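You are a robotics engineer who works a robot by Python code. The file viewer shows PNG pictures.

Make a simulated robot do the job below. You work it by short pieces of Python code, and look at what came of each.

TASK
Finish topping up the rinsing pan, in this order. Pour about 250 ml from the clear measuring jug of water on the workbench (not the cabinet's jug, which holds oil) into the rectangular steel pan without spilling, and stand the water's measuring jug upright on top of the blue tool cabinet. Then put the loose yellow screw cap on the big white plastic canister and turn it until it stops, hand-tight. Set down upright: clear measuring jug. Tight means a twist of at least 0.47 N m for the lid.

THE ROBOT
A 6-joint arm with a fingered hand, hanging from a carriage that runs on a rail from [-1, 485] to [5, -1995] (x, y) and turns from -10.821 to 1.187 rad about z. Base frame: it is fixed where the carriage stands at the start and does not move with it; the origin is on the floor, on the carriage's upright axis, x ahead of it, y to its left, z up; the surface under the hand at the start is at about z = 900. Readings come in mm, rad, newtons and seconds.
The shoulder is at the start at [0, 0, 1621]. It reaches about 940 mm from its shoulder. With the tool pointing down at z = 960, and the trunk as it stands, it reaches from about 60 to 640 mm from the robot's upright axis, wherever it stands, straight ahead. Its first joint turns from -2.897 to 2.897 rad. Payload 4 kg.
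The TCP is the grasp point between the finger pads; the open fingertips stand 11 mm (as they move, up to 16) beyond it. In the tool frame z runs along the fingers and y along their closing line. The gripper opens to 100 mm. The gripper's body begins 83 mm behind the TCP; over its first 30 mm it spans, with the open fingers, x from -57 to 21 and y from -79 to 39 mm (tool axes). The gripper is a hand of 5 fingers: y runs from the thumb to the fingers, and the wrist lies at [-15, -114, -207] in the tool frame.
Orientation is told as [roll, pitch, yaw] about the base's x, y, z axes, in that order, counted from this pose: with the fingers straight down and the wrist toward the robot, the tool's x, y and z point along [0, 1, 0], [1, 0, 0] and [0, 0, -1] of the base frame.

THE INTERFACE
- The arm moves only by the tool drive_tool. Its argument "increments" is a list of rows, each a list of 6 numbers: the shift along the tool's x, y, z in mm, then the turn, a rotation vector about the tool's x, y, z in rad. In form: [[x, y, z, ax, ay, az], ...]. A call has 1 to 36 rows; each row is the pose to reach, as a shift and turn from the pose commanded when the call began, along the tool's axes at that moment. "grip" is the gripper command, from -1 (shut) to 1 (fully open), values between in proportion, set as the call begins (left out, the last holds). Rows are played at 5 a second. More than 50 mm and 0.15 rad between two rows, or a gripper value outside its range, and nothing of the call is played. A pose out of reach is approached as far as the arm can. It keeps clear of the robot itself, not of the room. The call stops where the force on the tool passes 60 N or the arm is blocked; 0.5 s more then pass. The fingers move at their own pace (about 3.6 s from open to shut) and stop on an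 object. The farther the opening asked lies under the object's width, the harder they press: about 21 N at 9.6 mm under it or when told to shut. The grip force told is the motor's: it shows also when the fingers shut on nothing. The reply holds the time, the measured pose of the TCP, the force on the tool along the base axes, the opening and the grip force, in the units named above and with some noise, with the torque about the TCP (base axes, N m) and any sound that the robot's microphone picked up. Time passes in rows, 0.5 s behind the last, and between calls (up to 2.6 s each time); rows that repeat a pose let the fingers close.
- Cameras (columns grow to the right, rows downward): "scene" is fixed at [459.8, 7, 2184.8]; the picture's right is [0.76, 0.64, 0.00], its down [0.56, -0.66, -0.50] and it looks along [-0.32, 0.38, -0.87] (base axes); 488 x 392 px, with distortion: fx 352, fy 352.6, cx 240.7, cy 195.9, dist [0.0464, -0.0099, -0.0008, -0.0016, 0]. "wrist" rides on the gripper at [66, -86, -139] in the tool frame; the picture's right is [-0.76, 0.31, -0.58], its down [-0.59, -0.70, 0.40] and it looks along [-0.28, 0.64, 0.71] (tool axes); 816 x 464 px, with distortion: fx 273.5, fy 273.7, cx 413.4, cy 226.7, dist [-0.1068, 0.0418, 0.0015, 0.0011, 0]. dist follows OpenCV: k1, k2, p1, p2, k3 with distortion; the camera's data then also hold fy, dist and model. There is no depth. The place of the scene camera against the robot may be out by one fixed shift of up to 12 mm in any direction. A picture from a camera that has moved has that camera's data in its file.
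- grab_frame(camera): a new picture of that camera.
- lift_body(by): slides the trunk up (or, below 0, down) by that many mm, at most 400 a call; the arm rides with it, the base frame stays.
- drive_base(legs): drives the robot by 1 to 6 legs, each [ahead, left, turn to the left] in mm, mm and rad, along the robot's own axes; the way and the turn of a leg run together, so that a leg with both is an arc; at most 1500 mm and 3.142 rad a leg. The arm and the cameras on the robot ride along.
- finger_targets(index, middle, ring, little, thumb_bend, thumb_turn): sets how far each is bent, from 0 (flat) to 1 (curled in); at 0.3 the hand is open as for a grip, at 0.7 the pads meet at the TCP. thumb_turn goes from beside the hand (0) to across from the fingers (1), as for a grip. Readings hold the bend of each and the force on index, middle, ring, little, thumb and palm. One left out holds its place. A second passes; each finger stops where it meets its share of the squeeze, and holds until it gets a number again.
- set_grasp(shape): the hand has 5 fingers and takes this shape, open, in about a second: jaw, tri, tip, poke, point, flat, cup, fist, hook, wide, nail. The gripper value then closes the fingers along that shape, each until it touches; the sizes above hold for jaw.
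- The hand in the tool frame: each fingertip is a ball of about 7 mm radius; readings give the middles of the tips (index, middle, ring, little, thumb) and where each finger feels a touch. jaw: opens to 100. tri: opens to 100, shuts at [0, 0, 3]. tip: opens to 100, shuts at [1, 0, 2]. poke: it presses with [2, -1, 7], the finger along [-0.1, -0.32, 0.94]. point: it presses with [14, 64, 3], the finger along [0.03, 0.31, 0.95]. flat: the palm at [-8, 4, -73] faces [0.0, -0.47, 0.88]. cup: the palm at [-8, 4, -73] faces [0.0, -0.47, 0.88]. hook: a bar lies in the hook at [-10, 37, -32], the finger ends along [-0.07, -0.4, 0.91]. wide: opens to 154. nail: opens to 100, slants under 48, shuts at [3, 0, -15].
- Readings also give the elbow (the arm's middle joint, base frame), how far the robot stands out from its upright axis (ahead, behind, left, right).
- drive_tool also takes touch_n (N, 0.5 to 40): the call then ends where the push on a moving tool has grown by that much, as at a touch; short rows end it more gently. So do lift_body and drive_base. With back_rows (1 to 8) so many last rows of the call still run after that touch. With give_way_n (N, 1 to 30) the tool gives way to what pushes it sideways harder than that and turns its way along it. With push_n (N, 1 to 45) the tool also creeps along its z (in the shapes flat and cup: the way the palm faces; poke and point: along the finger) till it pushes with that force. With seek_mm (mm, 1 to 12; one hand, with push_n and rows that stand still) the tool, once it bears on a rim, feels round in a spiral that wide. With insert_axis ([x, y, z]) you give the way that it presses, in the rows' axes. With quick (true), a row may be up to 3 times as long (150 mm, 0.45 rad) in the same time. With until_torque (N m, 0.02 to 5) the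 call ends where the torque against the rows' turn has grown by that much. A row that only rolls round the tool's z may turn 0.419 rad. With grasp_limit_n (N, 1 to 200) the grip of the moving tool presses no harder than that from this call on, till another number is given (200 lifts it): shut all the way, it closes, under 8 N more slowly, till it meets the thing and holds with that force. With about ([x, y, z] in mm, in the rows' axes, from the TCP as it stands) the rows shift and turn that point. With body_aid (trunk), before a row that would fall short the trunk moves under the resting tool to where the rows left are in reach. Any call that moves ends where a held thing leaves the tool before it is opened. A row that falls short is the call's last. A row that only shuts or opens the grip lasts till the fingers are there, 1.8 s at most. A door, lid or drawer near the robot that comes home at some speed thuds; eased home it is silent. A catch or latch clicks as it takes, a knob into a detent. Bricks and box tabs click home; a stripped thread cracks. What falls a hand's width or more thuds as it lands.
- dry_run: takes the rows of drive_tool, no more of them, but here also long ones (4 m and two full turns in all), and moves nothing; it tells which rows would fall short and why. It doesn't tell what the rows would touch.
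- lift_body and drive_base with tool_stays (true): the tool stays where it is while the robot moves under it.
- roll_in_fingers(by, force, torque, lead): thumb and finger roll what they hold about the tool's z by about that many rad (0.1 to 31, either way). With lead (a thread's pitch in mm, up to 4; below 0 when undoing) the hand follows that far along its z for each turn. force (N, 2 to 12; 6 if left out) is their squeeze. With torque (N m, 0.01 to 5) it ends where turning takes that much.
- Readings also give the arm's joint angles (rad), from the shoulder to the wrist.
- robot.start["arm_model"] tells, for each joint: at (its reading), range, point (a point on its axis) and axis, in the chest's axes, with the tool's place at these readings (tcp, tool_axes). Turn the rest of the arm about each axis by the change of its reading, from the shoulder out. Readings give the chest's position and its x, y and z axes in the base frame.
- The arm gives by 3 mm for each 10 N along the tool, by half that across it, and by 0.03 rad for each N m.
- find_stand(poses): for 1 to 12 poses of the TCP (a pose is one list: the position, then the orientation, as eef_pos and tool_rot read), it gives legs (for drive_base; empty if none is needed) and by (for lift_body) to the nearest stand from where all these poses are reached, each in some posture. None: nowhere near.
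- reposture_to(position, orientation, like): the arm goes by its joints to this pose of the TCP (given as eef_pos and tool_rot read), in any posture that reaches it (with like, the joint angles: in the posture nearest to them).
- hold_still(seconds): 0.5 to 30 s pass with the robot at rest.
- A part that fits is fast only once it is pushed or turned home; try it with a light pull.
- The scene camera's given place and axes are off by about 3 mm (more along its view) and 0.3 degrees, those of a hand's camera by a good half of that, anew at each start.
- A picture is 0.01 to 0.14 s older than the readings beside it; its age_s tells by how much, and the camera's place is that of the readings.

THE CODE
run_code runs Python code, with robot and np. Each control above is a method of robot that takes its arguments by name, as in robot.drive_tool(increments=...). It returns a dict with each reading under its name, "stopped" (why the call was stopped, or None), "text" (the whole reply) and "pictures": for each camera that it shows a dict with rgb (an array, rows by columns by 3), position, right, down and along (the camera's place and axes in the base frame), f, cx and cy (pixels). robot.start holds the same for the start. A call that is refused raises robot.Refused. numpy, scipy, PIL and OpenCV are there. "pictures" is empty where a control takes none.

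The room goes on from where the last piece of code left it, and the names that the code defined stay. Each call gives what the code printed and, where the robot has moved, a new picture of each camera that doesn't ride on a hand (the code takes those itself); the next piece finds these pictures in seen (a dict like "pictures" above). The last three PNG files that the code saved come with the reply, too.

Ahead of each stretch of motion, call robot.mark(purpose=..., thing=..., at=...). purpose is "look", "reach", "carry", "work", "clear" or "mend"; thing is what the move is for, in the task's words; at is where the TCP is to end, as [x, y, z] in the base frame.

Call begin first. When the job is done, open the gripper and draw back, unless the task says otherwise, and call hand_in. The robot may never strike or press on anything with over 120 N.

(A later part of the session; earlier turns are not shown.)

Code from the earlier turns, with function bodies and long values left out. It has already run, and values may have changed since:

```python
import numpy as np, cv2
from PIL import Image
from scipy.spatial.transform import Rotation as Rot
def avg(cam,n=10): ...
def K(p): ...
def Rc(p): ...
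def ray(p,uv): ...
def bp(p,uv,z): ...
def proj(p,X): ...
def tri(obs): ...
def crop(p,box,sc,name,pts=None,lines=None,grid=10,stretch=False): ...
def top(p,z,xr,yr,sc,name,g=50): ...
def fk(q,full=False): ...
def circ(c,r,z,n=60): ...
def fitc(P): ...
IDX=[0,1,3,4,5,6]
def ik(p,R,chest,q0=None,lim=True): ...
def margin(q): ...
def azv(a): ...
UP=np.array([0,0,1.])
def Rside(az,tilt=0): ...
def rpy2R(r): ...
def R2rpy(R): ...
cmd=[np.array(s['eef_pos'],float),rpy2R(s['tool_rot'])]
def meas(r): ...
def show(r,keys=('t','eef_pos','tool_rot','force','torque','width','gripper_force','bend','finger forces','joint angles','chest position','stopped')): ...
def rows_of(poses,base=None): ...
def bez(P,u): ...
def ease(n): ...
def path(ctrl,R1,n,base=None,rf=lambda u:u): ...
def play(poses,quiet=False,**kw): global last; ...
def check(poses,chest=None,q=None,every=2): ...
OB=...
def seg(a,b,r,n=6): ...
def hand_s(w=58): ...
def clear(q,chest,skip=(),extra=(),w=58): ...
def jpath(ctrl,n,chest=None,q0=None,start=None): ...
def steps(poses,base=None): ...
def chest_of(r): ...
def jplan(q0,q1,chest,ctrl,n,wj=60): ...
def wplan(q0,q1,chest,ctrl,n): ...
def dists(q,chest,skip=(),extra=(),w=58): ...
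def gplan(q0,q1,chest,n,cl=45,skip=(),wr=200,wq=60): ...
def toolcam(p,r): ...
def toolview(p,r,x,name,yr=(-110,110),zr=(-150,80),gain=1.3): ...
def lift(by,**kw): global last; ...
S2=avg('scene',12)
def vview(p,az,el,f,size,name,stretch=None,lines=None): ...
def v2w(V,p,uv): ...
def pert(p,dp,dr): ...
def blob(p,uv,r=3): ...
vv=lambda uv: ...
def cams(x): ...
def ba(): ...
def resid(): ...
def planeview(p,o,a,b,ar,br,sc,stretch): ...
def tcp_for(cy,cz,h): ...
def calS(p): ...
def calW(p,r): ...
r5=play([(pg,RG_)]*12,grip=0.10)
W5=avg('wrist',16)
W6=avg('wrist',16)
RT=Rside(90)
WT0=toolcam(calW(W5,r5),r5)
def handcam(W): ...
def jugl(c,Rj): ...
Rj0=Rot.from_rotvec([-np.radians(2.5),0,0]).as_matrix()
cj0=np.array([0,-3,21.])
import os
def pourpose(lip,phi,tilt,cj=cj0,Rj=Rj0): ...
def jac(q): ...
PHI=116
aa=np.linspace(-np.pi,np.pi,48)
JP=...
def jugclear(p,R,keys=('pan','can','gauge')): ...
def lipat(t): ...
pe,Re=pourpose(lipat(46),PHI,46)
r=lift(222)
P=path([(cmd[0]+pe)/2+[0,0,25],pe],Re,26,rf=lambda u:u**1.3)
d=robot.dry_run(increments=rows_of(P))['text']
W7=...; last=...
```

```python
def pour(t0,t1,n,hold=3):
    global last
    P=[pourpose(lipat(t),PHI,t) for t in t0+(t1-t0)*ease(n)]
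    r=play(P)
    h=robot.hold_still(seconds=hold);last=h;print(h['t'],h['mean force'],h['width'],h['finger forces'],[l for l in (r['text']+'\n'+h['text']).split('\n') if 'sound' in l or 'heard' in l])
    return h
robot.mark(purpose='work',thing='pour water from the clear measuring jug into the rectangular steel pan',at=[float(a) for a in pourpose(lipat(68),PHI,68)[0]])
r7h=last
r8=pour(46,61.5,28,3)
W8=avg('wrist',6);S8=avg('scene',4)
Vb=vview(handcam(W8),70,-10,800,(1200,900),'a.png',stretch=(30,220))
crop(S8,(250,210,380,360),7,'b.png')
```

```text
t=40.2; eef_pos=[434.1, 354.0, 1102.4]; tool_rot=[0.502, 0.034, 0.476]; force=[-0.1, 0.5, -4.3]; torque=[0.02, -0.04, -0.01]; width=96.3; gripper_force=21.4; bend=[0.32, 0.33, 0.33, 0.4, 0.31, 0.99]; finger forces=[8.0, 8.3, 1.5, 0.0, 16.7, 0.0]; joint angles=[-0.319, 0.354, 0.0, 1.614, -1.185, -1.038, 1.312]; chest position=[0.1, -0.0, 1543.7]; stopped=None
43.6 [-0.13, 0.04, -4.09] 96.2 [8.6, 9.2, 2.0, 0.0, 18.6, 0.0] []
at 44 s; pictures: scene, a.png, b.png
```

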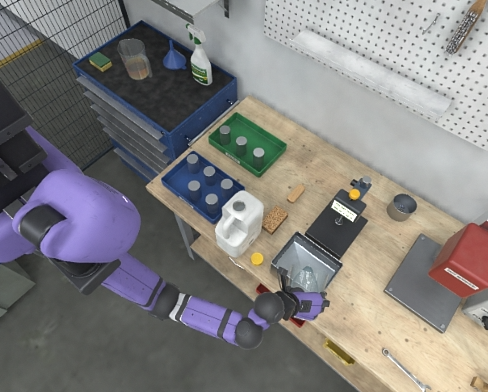

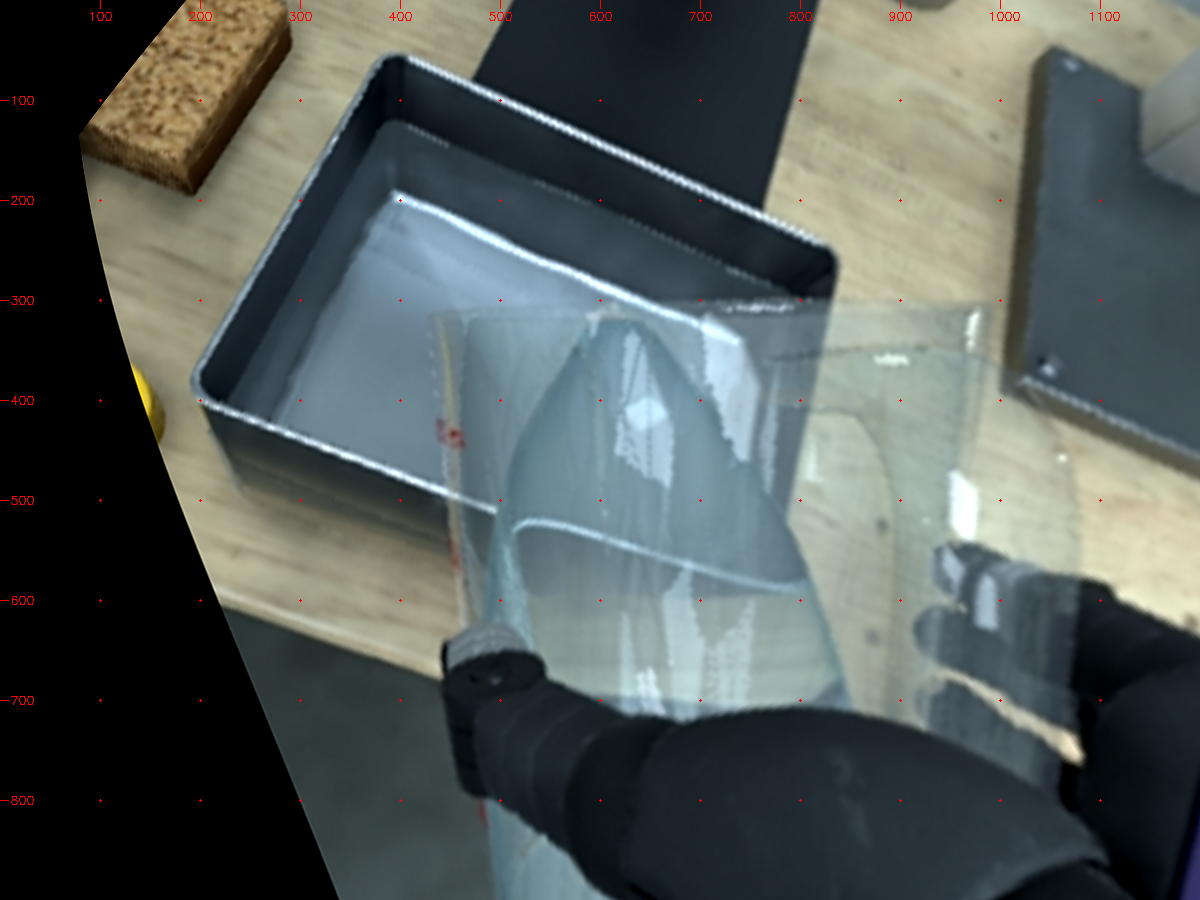

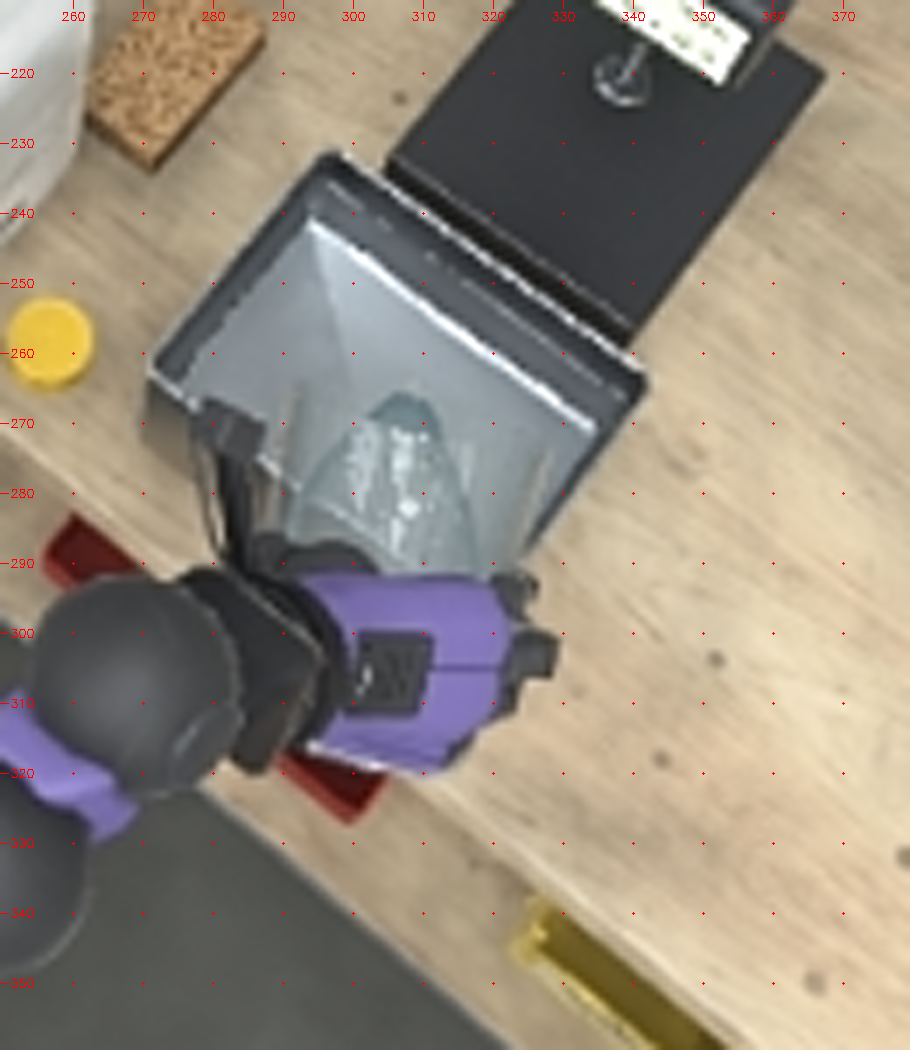

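```python
d=robot.dry_run(increments=rows_of([pourpose(lipat(t),PHI,t) for t in np.linspace(62,73,12)]))['text'];print(d)
if d.startswith('every'):
    r9=pour(61.5,68,20,4)
    W9=avg('wrist',6);S9=avg('scene',4)
    Vb=vview(handcam(W9),70,-10,800,(1200,900),'a.png',stretch=(30,220))
    ims=[planeview(calW(W,r),[0,538.5,0],np.array([1.,0,0]),UP,(270,490),(935,1020),6,(30,150)) for W,r in((W7,r7h),(W8,r8),(W9,r9))]
    Image.fromarray(np.vstack(ims)).save('b.png')
```

```text
every row is in reach
fingertips at the last pose, as now bent (base frame): [[476.0, 395.0, 1106.0], [482.0, 382.0, 1097.0], [489.0, 366.0, 1095.0], [491.0, 345.0, 1107.0], [381.0, 341.0, 1106.0]]
t=47.6; eef_pos=[432.6, 360.2, 1104.5]; tool_rot=[0.388, 0.039, 0.471]; force=[-0.4, 0.0, -2.8]; torque=[0.02, -0.01, 0.01]; width=96.4; gripper_force=21.3; bend=[0.32, 0.32, 0.33, 0.4, 0.32, 0.99]; finger forces=[8.7, 9.1, 2.1, 0.1, 18.7, 0.0]; joint angles=[-0.386, 0.353, 0.0, 1.653, -1.105, -1.168, 1.241]; chest position=[0.1, -0.0, 1543.7]; stopped=None
52.0 [-0.01, -0.01, -3.0] 96.2 [7.7, 8.4, 1.7, 0.0, 17.4, 0.1] []
at 53 s; pictures: scene, a.png, b.png
```

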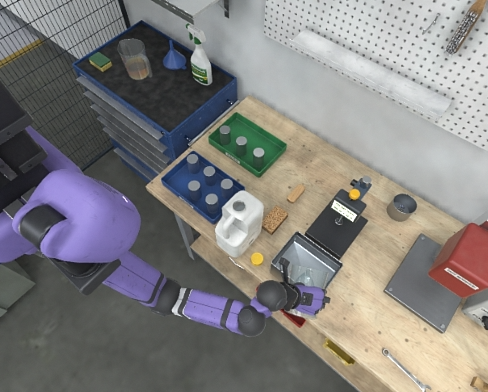

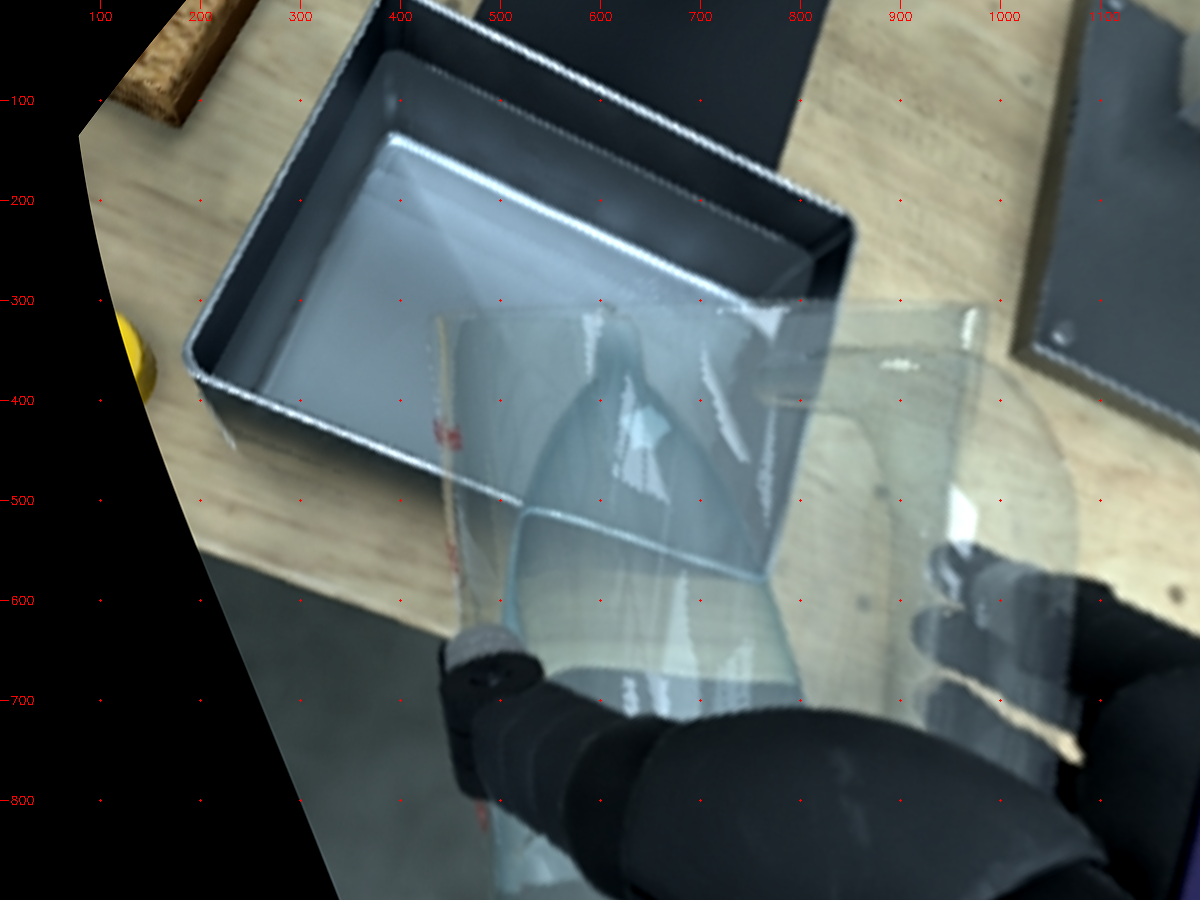

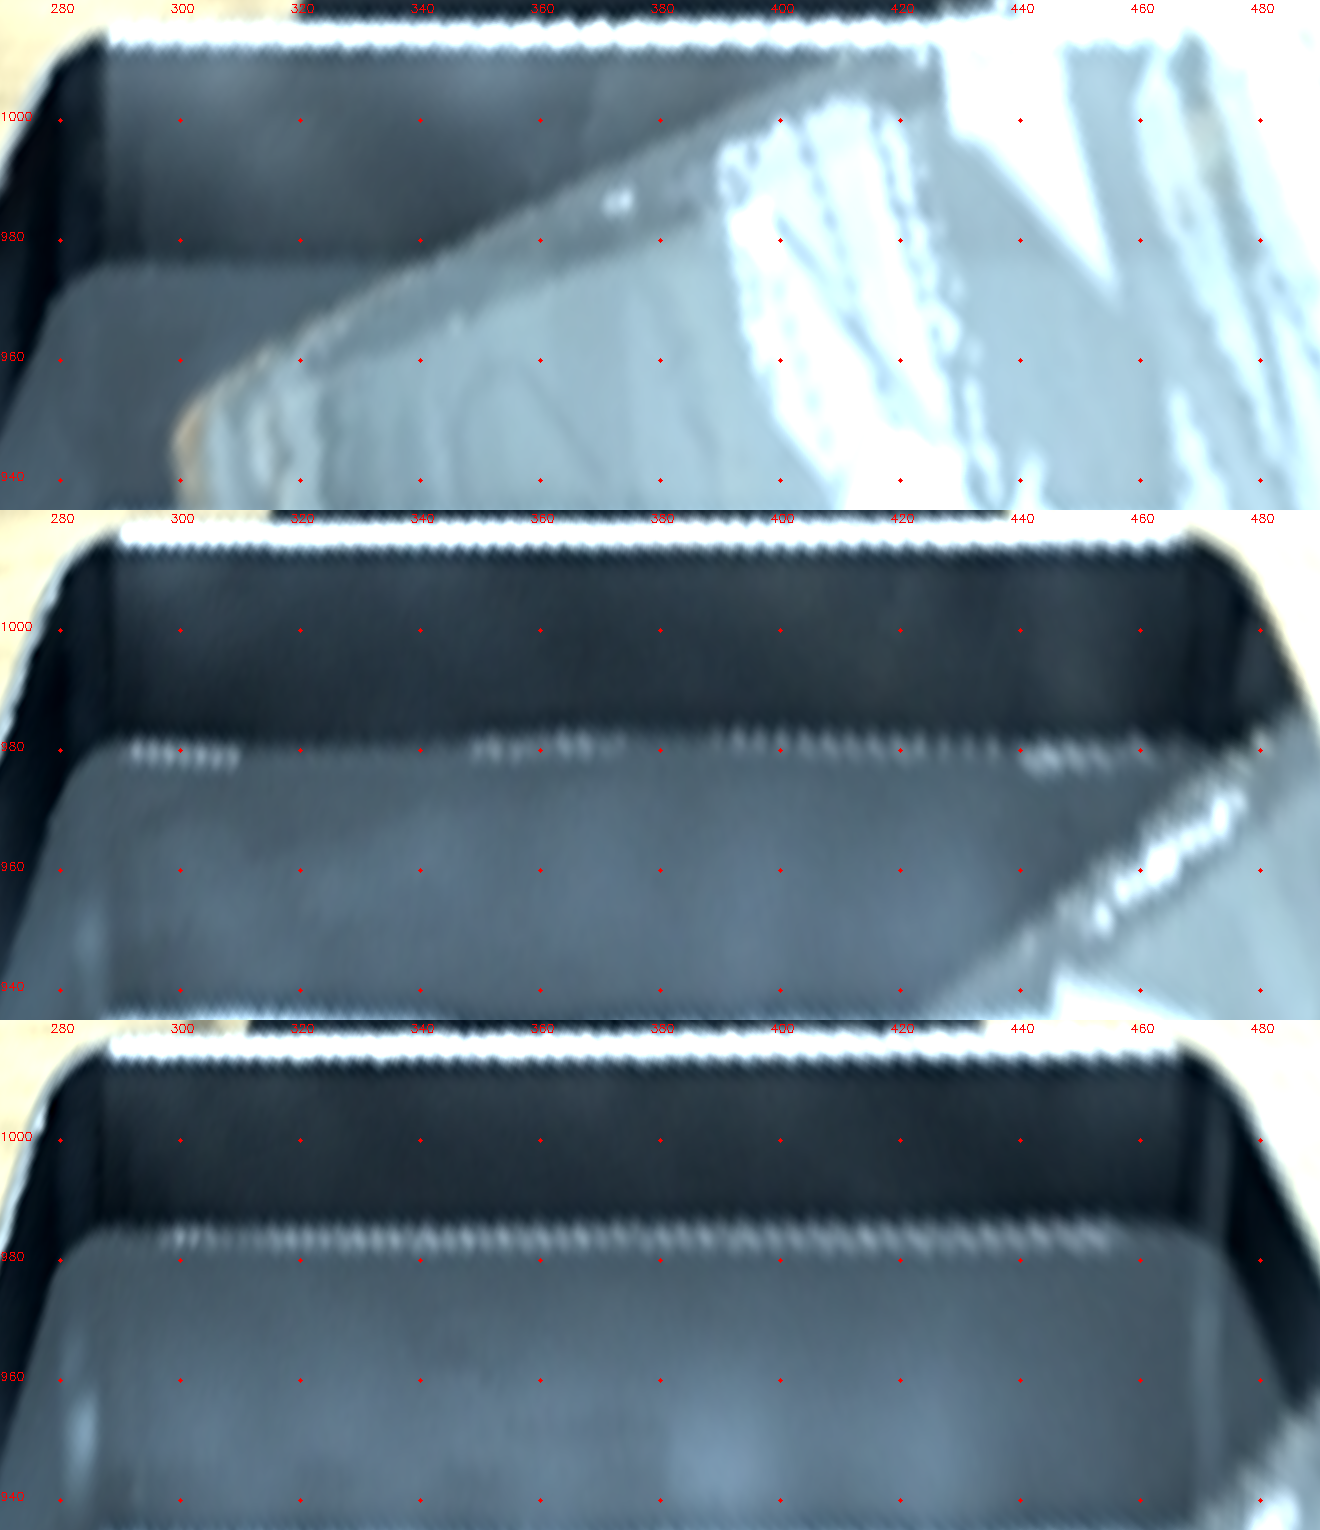

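```python
r10=pour(68,70.7,10,5)
W10=avg('wrist',6)
ims=[planeview(calW(W,r),[0,541,0],np.array([1.,0,0]),UP,(270,490),(955,1020),6,(30,150)) for W,r in((W7,r7h),(W9,r9),(W10,r10))]
Image.fromarray(np.vstack(ims)).save('b.png')
def level(W,r,xr=(290,325)):
    zs=np.arange(960,1025,.1);X,Z=np.meshgrid(np.arange(*xr,.5),zs)
    uv=proj(calW(W,r),np.c_[X.ravel(),np.full(X.size,541),Z.ravel()]).reshape(*X.shape,2).astype(np.float32)
    g=cv2.remap(W['f32'].mean(2),uv[...,0],uv[...,1],cv2.INTER_CUBIC).mean(1);g=np.convolve(g,np.ones(9)/9,'same');dg=np.gradient(g)
    m=(zs>1005)&(zs<1014.5);zr=zs[m][np.argmax(g[m])];m=(zs>968)&(zs<998);zw=zs[m][np.argmin(dg[m])];return round(zr,1),round(zw,1),round(zr-zw,1)
for W,r in((W7,r7h),(W8,r8),(W9,r9),(W10,r10)): print(level(W,r),level(W,r,(320,335)))
```

```text
t=55.6; eef_pos=[430.8, 364.3, 1107.2]; tool_rot=[0.34, 0.043, 0.466]; force=[-0.2, 0.3, -2.9]; torque=[0.04, -0.03, -0.05]; width=96.4; gripper_force=20.7; bend=[0.32, 0.32, 0.34, 0.4, 0.32, 0.99]; finger forces=[8.6, 9.3, 2.2, 0.0, 19.1, 0.1]; joint angles=[-0.419, 0.36, 0.0, 1.665, -1.077, -1.23, 1.22]; chest position=[0.1, -0.0, 1543.7]; stopped=None
61.0 [0.05, -0.09, -2.59] 96.4 [8.7, 9.3, 2.2, 0.0, 19.1, 0.0] []
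(np.float64(1012.3), np.float64(973.5), np.float64(38.8)) (np.float64(1012.2), np.float64(973.1), np.float64(39.1))
(np.float64(1013.4), np.float64(978.1), np.float64(35.3)) (np.float64(1013.3), np.float64(977.5), np.float64(35.8))
(np.float64(1012.7), np.float64(982.1), np.float64(30.6)) (np.float64(1012.8), np.float64(982.2), np.float64(30.6))
(np.float64(1012.7), np.float64(983.3), np.float64(29.4)) (np.float64(1012.7), np.float64(983.5), np.float64(29.2))
at 61 s; pictures: scene, b.png
```

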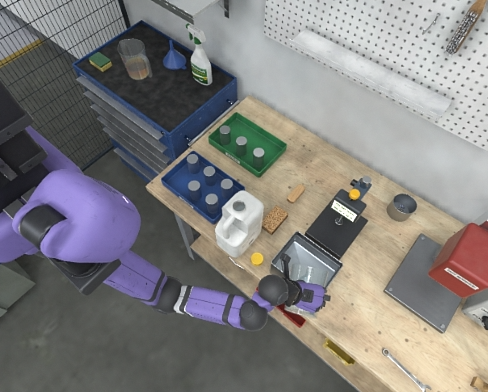

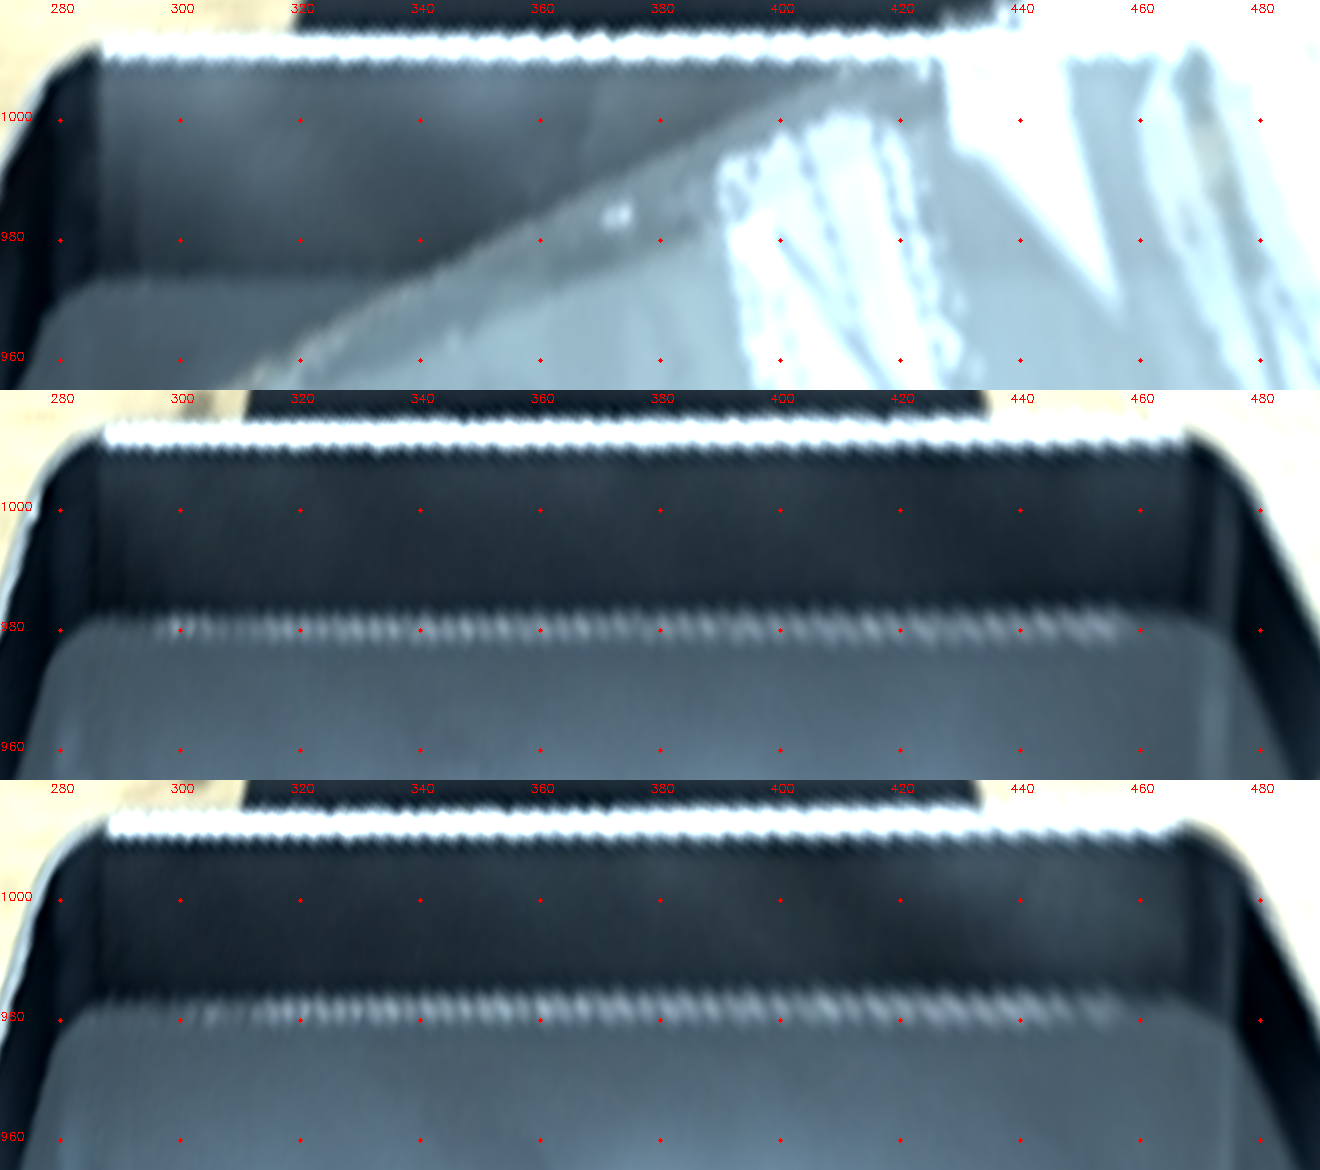

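```python
SC=calS(S2)
oilrim=[(116.5,48.5),(119.5,53),(125,55.6),(131,56),(138,53.5),(143,49),(144.5,46),(142,41.5),(137,39),(131,38.2)]
oilbot=[(129,76),(133,78.7),(138,79.7),(143,78.5),(147,75.5),(148.7,72)]
for z in (920,950,980,1010):
    print(z,'corners',bp(SC,[(72,64),(141,19.5),(236,77.5),(169,134)],z+12)[:,:2].round(0).tolist(),'oil',fitc(bp(SC,oilrim,z+145))[:2],fitc(bp(SC,oilbot,z+2))[:2],'spray',bp(SC,(205,84),z)[:2])
for z in (1100,1130,1160): print(z,'neck',bp(SC,(238.4,205.5),z))
print('can base',bp(SC,[(235,257),(217,243),(260.5,231)],900),'cap',bp(SC,(256.5,257.8),920))
crop(S2,(60,10,260,200),6,'a.png',stretch=(0,200))
```

```text
920 corners [[-1157.0, 598.0], [-1163.0, 1074.0], [-457.0, 1069.0], [-454.0, 596.0]] oil (array([-873.952,  787.33 ]), np.float64(63.45620907702997)) (array([-866.842,  782.668]), np.float64(50.96708001471836)) spray [-555.045  943.785]
950 corners [[-1118.0, 584.0], [-1124.0, 1048.0], [-435.0, 1044.0], [-432.0, 582.0]] oil (array([-838.012,  766.352]), np.float64(61.75514552587947)) (array([-835.142,  764.177]), np.float64(49.75561194840676)) spray [-530.796  921.5  ]
980 corners [[-1079.0, 570.0], [-1084.0, 1023.0], [-413.0, 1018.0], [-410.0, 567.0]] oil (array([-802.071,  745.374]), np.float64(60.05408197473539)) (array([-803.443,  745.687]), np.float64(48.544143882085976)) spray [-506.546  899.215]
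1010 corners [[-1040.0, 556.0], [-1045.0, 997.0], [-390.0, 993.0], [-388.0, 553.0]] oil (array([-766.131,  724.395]), np.float64(58.35301842359031)) (array([-771.743,  727.196]), np.float64(47.33267581577128)) spray [-482.296  876.93 ]
1100 neck [  84.316  447.72  1100.   ]
1130 neck [  94.899  435.462 1130.   ]
1160 neck [ 105.483  423.204 1160.   ]
can base [[147.809 350.48  900.   ]
 [ 56.797 348.907 900.   ]
 [155.417 497.959 900.   ]] cap [216.797 394.584 920.   ]
at 61 s; pictures: a.png
```

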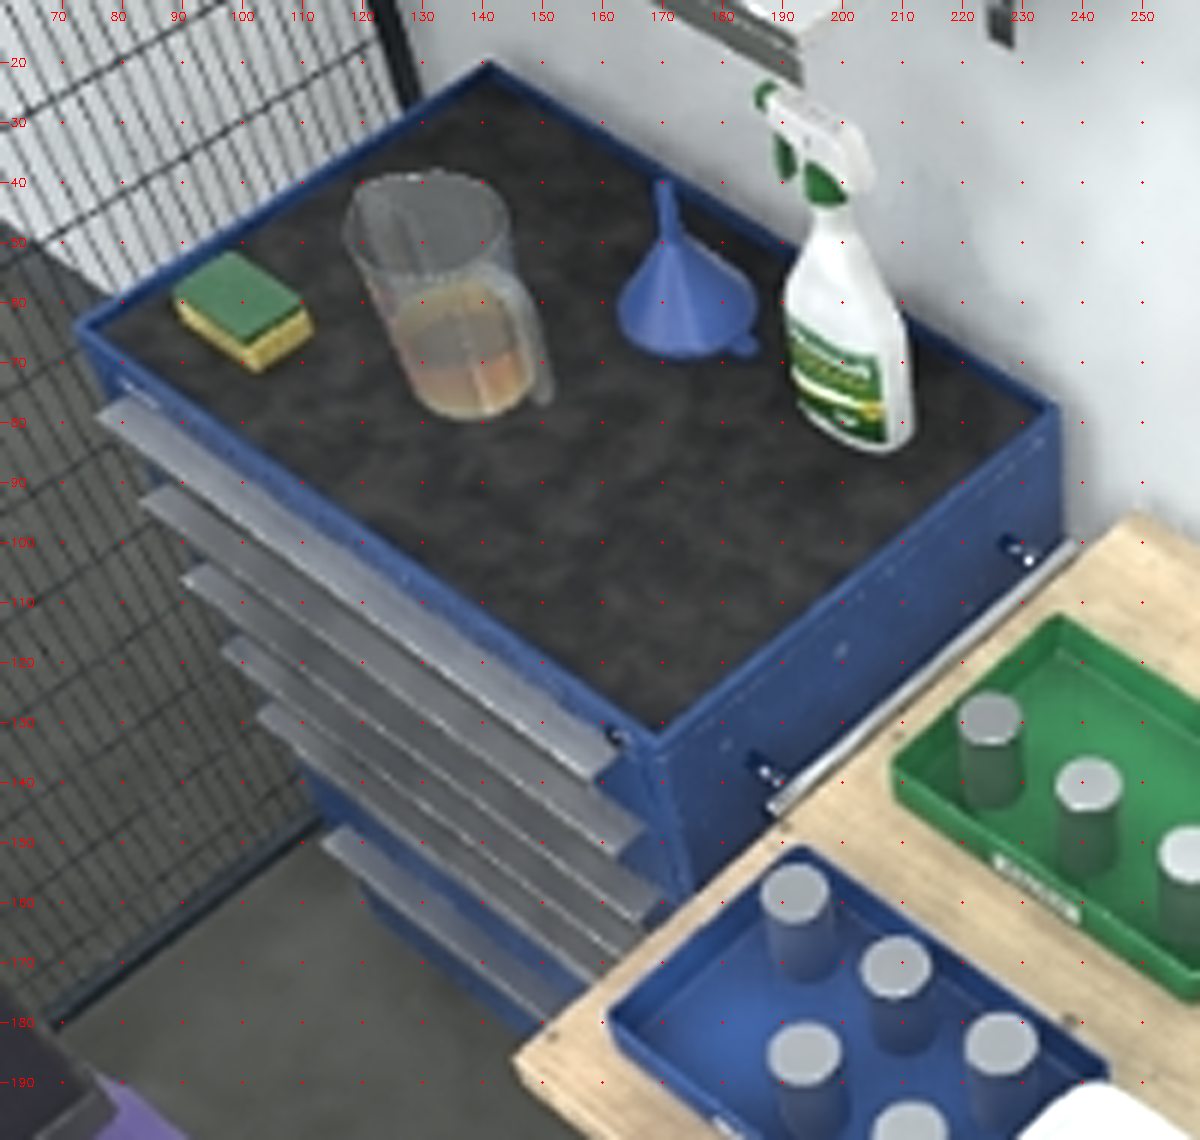

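```python
OB['can']=([35,350,900],[160,535,1160]);OB['cab']=([-1100,565,0],[-408,1040,995]);OB['spray']=([-590,860,950],[-470,960,1250]);OB['oil']=([-880,680,950],[-700,820,1130]);OB.pop('jug',None)
cj1=np.array([0,-3,24.])
def lip2(t):
    u=(70.7-t)/70.7
    return np.array([378,464,np.interp(t,[0,25,45,55,68,70.7],[1295,1180,1100,1072,1045,lipat(70.7)[2]])])-22*azv(PHI)+np.array([-75,10,0])*u**3
P=[pourpose(lip2(t),PHI+6*((70.7-t)/70.7)**2,t) for t in 70.7*(1-ease(20))]
print(steps(P),[jugclear(*a)['pan'] for a in P]);q=check(P,every=5)
AC=156;RC=Rside(AC);pc=np.array([-545,690,1292.])-RC@cj1
P2=path([(220,440,1310),(-150,560,1300),pc],RC,32,base=P[-1])
print(steps(P2,P[-1]),min(jugclear(*a)['can'] for a in P2),min(jugclear(*a)['gauge'] for a in P2));q2=check(P2,q=q,every=4)
qq=q;cl=[]
for p,R in P2: qq,e=ik(p,R,np.array(last['chest position']),qq);cl.append(clear(qq,np.array(last['chest position']))[0])
print(min(cl))
print(robot.dry_run(increments=rows_of(P[1::2]+P2[1::2]))['text'])
```

```text
(np.float64(16.439981214916415), np.float64(0.09691888545523347)) [24, 24, 25, 26, 28, 29, 31, 32, 34, 35, 40, 51, 68, 84, 100, 113, 125, 134, 139, 141]
0 [ 432.  363. 1106.] [-0.41  0.36  1.66 -1.08 -1.22  1.22] err 0.0 elbow [ 151.   67. 1209.] wrist [ 375.  240. 1301.]
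5 [ 437.  352. 1110.] [-0.27  0.36  1.59 -1.25 -0.94  1.37] err 0.0 elbow [ 161.   45. 1210.] wrist [ 400.  188. 1277.]
10 [ 429.  349. 1150.] [-0.13  0.38  1.44 -1.38 -0.48  1.53] err 0.0 elbow [ 172.   22. 1213.] wrist [ 426.  131. 1242.]
15 [ 386.  369. 1210.] [-0.14  0.32  1.45 -1.39 -0.14  1.7 ] err 0.0 elbow [ 152.   21. 1204.] wrist [ 405.  133. 1220.]
19 [ 365.  378. 1230.] [-0.17  0.28  1.5  -1.36 -0.04  1.77] err 0.0 elbow [ 136.   23. 1197.] wrist [ 388.  143. 1215.]
(np.float64(50.93030508489216), np.float64(0.026943868698707595)) 33 162
0 [ 364.  379. 1231.] [-0.17  0.28  1.5  -1.36 -0.04  1.78] err 0.0 elbow [ 136.   23. 1197.] wrist [ 387.  144. 1216.]
4 [ 337.  390. 1243.] [-0.21  0.24  1.6  -1.36 -0.06  1.84] err 0.0 elbow [ 122.   26. 1192.] wrist [ 367.  156. 1228.]
8 [ 264.  418. 1265.] [-0.33  0.15  1.82 -1.32 -0.1   1.95] err 0.0 elbow [  86.   29. 1182.] wrist [ 311.  186. 1250.]
12 [ 136.  464. 1285.] [-0.63 -0.    2.05 -1.14 -0.22  2.  ] err 0.0 elbow [  30.   22. 1172.] wrist [ 204.  237. 1270.]
16 [ -40.  523. 1296.] [-1.26 -0.07  2.12 -0.63 -0.39  1.84] err 0.0 elbow [   4.   11. 1171.] wrist [  52.  306. 1281.]
20 [-232.  587. 1297.] [-1.86  0.13  1.87 -0.08 -0.43  1.61] err 0.0 elbow [ -24.   81. 1180.] wrist [-118.  380. 1282.]
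24 [-396.  641. 1295.] [-2.13  0.44  1.41  0.12 -0.28  1.54] err 0.0 elbow [-102.  164. 1224.] wrist [-265.  444. 1280.]
28 [-498.  675. 1293.] [-2.23  0.72  0.92  0.16 -0.07  1.56] err 0.0 elbow [-167.  217. 1290.] wrist [-358.  485. 1277.]
31 [-522.  683. 1292.] [-2.25  0.82  0.74  0.17  0.01  1.57] err 0.0 elbow [-186.  232. 1318.] wrist [-379.  494. 1277.]
(69, 'can')
every row is in reach
fingertips at the last pose, as now bent (base frame): [[-500.0, 734.0, 1297.0], [-503.0, 735.0, 1280.0], [-501.0, 733.0, 1263.0], [-488.0, 719.0, 1248.0], [-547.0, 635.0, 1290.0]]
at 61 s; pictures: scene
```

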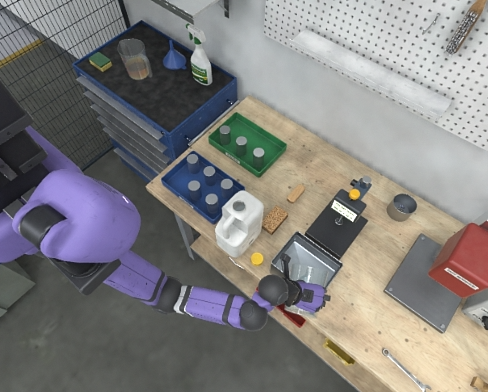

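```python
robot.mark(purpose='carry',thing='clear measuring jug of water',at=[float(pc[0]),float(pc[1]),1058])
r11=play(P)
W11=avg('wrist',6);S11=avg('scene',4)
crop(W11,(0,0,816,464),2,'c.png',grid=50)
if r11['width']>94.5 and not r11['stopped']:
    P2=path([(230,440,1335),(-150,560,1300),pc],RC,35)
    r12=play(P2)
    W12=avg('wrist',12);S12=avg('scene',8)
    crop(W12,(0,0,816,464),2,'a.png',grid=50)
    Vb=vview(handcam(W12),50,-16,700,(900,900),'b.png',stretch=(20,200),lines=[l@RT.T for l in jugl(cj0,Rj0)])
```

```text
t=65.4; eef_pos=[363.0, 379.2, 1228.5]; tool_rot=[1.569, 0.0, 0.599]; force=[-0.3, -1.2, -2.3]; torque=[0.01, -0.06, -0.02]; width=96.5; gripper_force=21.0; bend=[0.32, 0.32, 0.33, 0.4, 0.32, 0.99]; finger forces=[8.7, 9.7, 2.2, 0.0, 19.6, 0.0]; joint angles=[-0.168, 0.279, 0.0, 1.499, -1.363, -0.045, 1.772]; chest position=[0.1, -0.0, 1543.7]; stopped=None
t=72.6; eef_pos=[-521.6, 683.9, 1290.8]; tool_rot=[1.576, 0.003, 1.145]; force=[0.4, 0.5, -1.7]; torque=[0.0, -0.05, 0.03]; width=96.6; gripper_force=20.5; bend=[0.32, 0.33, 0.34, 0.4, 0.32, 0.99]; finger forces=[7.4, 8.3, 2.3, 0.0, 17.7, 0.1]; joint angles=[-2.248, 0.826, 0.0, 0.726, 0.176, 0.023, 1.578]; chest position=[0.2, -0.0, 1543.7]; stopped=None
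at 73 s; pictures: scene, c.png, a.png, b.png
```

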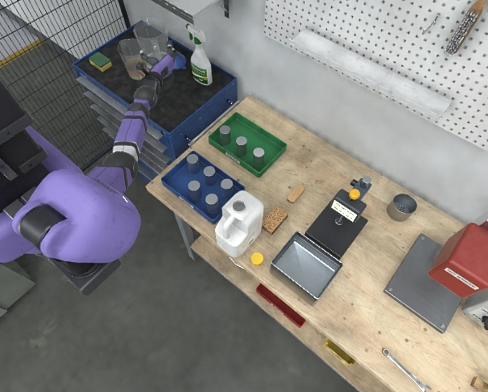

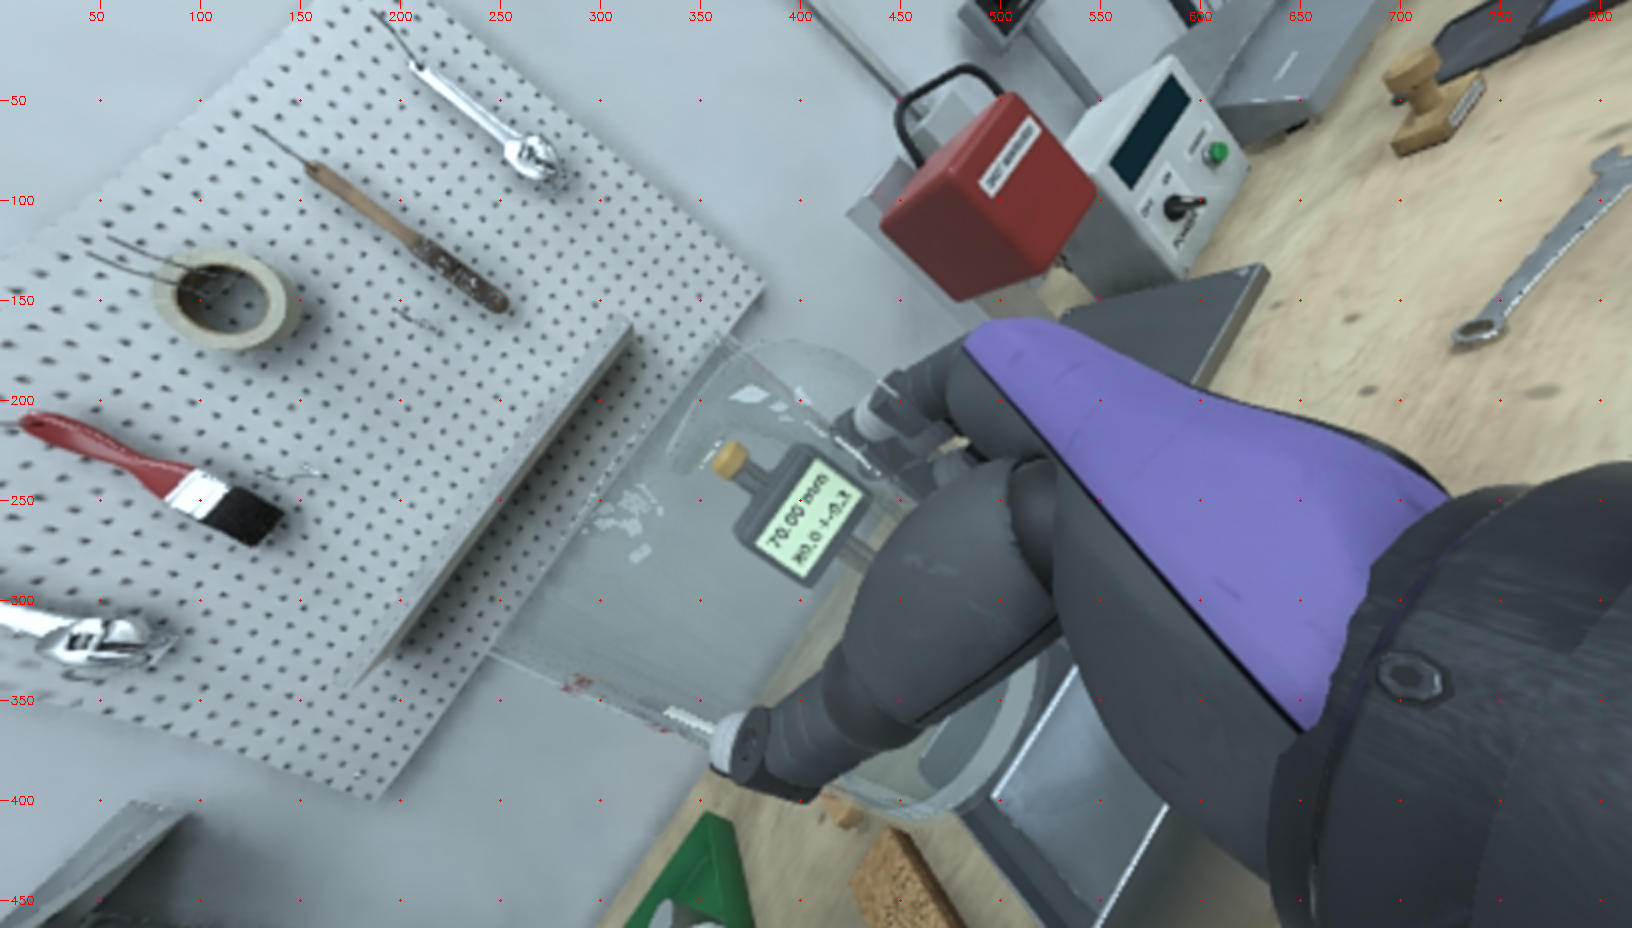

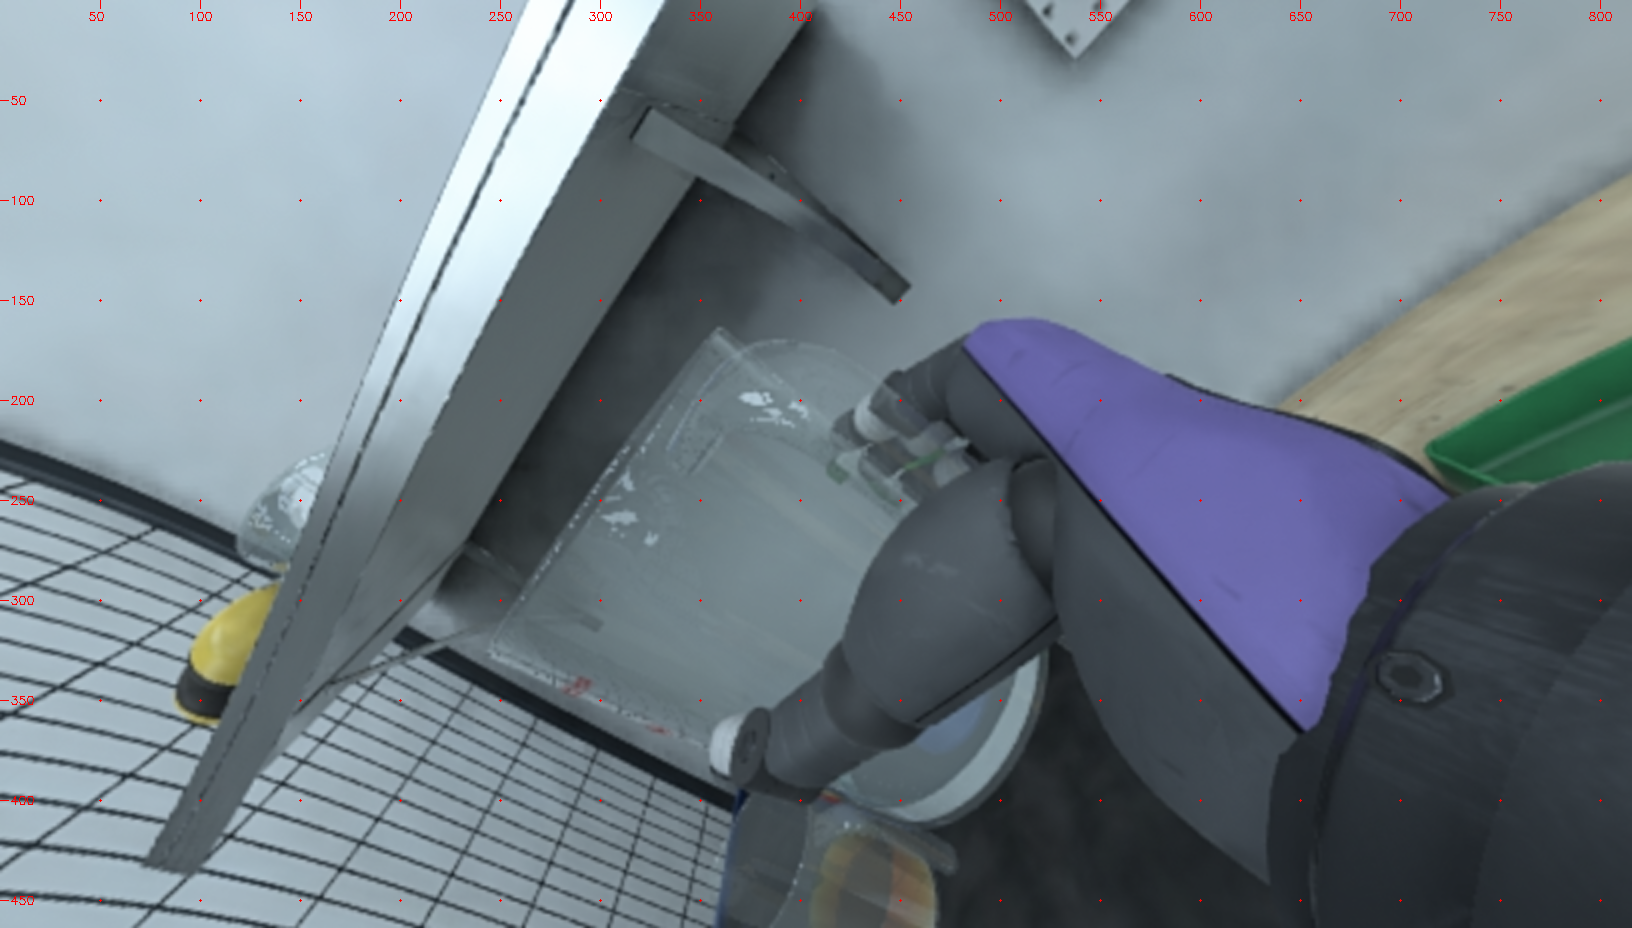

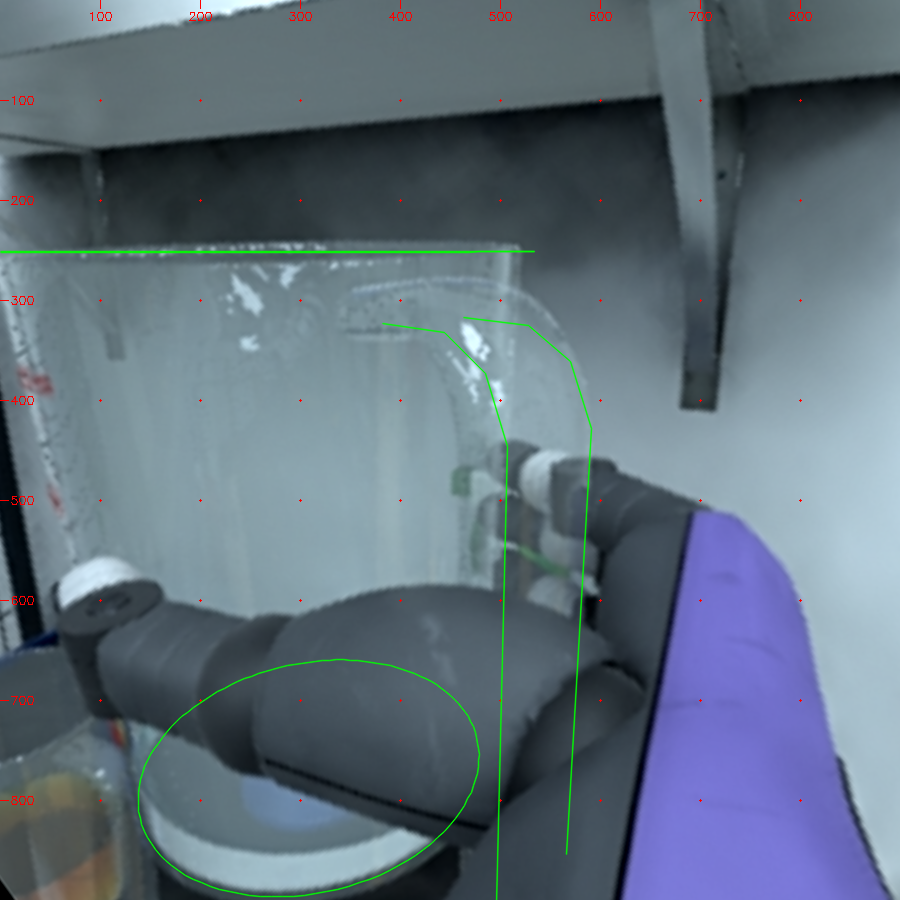

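```python
C12=calW(W12,r12)
X,e=tri([(SC,(150.3,76.3)),(C12,(476.5,433))]);print('oil handle tip',X,e)
print('nozzle',tri([(SC,(187,25.5)),(C12,(419,236.5))]))
for z in (950,965,980,995): print(z,fitc(bp(SC,oilrim,z+145))[0],[np.linalg.norm(bp(C12,uv,z+145)[:2]-fitc(bp(SC,oilrim,z+145))[0]).round(1) for uv in[(404,412),(401,435),(393,455)]])
if X[2]-33<990:
    r13=lift(-200)
    W13=avg('wrist',12);S13=avg('scene',8)
    crop(W13,(0,0,816,464),2,'a.png',grid=50)
    crop(S13,(60,10,260,200),6,'b.png',stretch=(0,200))
```

```text
oil handle tip [-679.963  721.388 1043.971] [4.187025111220778, 4.187025111220848]
nozzle (array([-611.098,  932.712, 1213.796]), [3.2670091943780917, 3.267009194377771])
950 [-838.012  766.352] [np.float64(68.3), np.float64(75.3), np.float64(77.4)]
965 [-820.042  755.863] [np.float64(70.2), np.float64(76.8), np.float64(78.1)]
980 [-802.071  745.374] [np.float64(72.0), np.float64(78.2), np.float64(78.9)]
995 [-784.101  734.884] [np.float64(73.9), np.float64(79.7), np.float64(79.8)]
at 73 s; pictures: none, as the robot has not moved
```

```python
r13=lift(-165)
W13=avg('wrist',12);S13=avg('scene',8)
crop(W13,(0,0,816,464),2,'a.png',grid=50)
crop(S13,(60,10,260,200),6,'b.png',stretch=(0,200))
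C13=calW(W13,r13)
V13=vview(C13,125,-18,900,(1400,900),'c.png',stretch=(10,200))
```

```text
t=75.2; eef_pos=[-520.6, 684.4, 1127.1]; tool_rot=[1.574, 0.003, 1.145]; force=[-0.7, -0.3, -2.2]; torque=[-0.01, -0.04, -0.01]; width=96.6; gripper_force=20.7; bend=[0.32, 0.33, 0.34, 0.4, 0.32, 0.99]; finger forces=[7.4, 8.3, 2.2, 0.0, 17.7, 0.1]; joint angles=[-2.246, 0.824, 0.0, 0.73, 0.175, 0.019, 1.578]; chest position=[-0.1, -0.3, 1378.9]; stopped=None
at 75 s; pictures: scene, a.png, b.png, c.png
```

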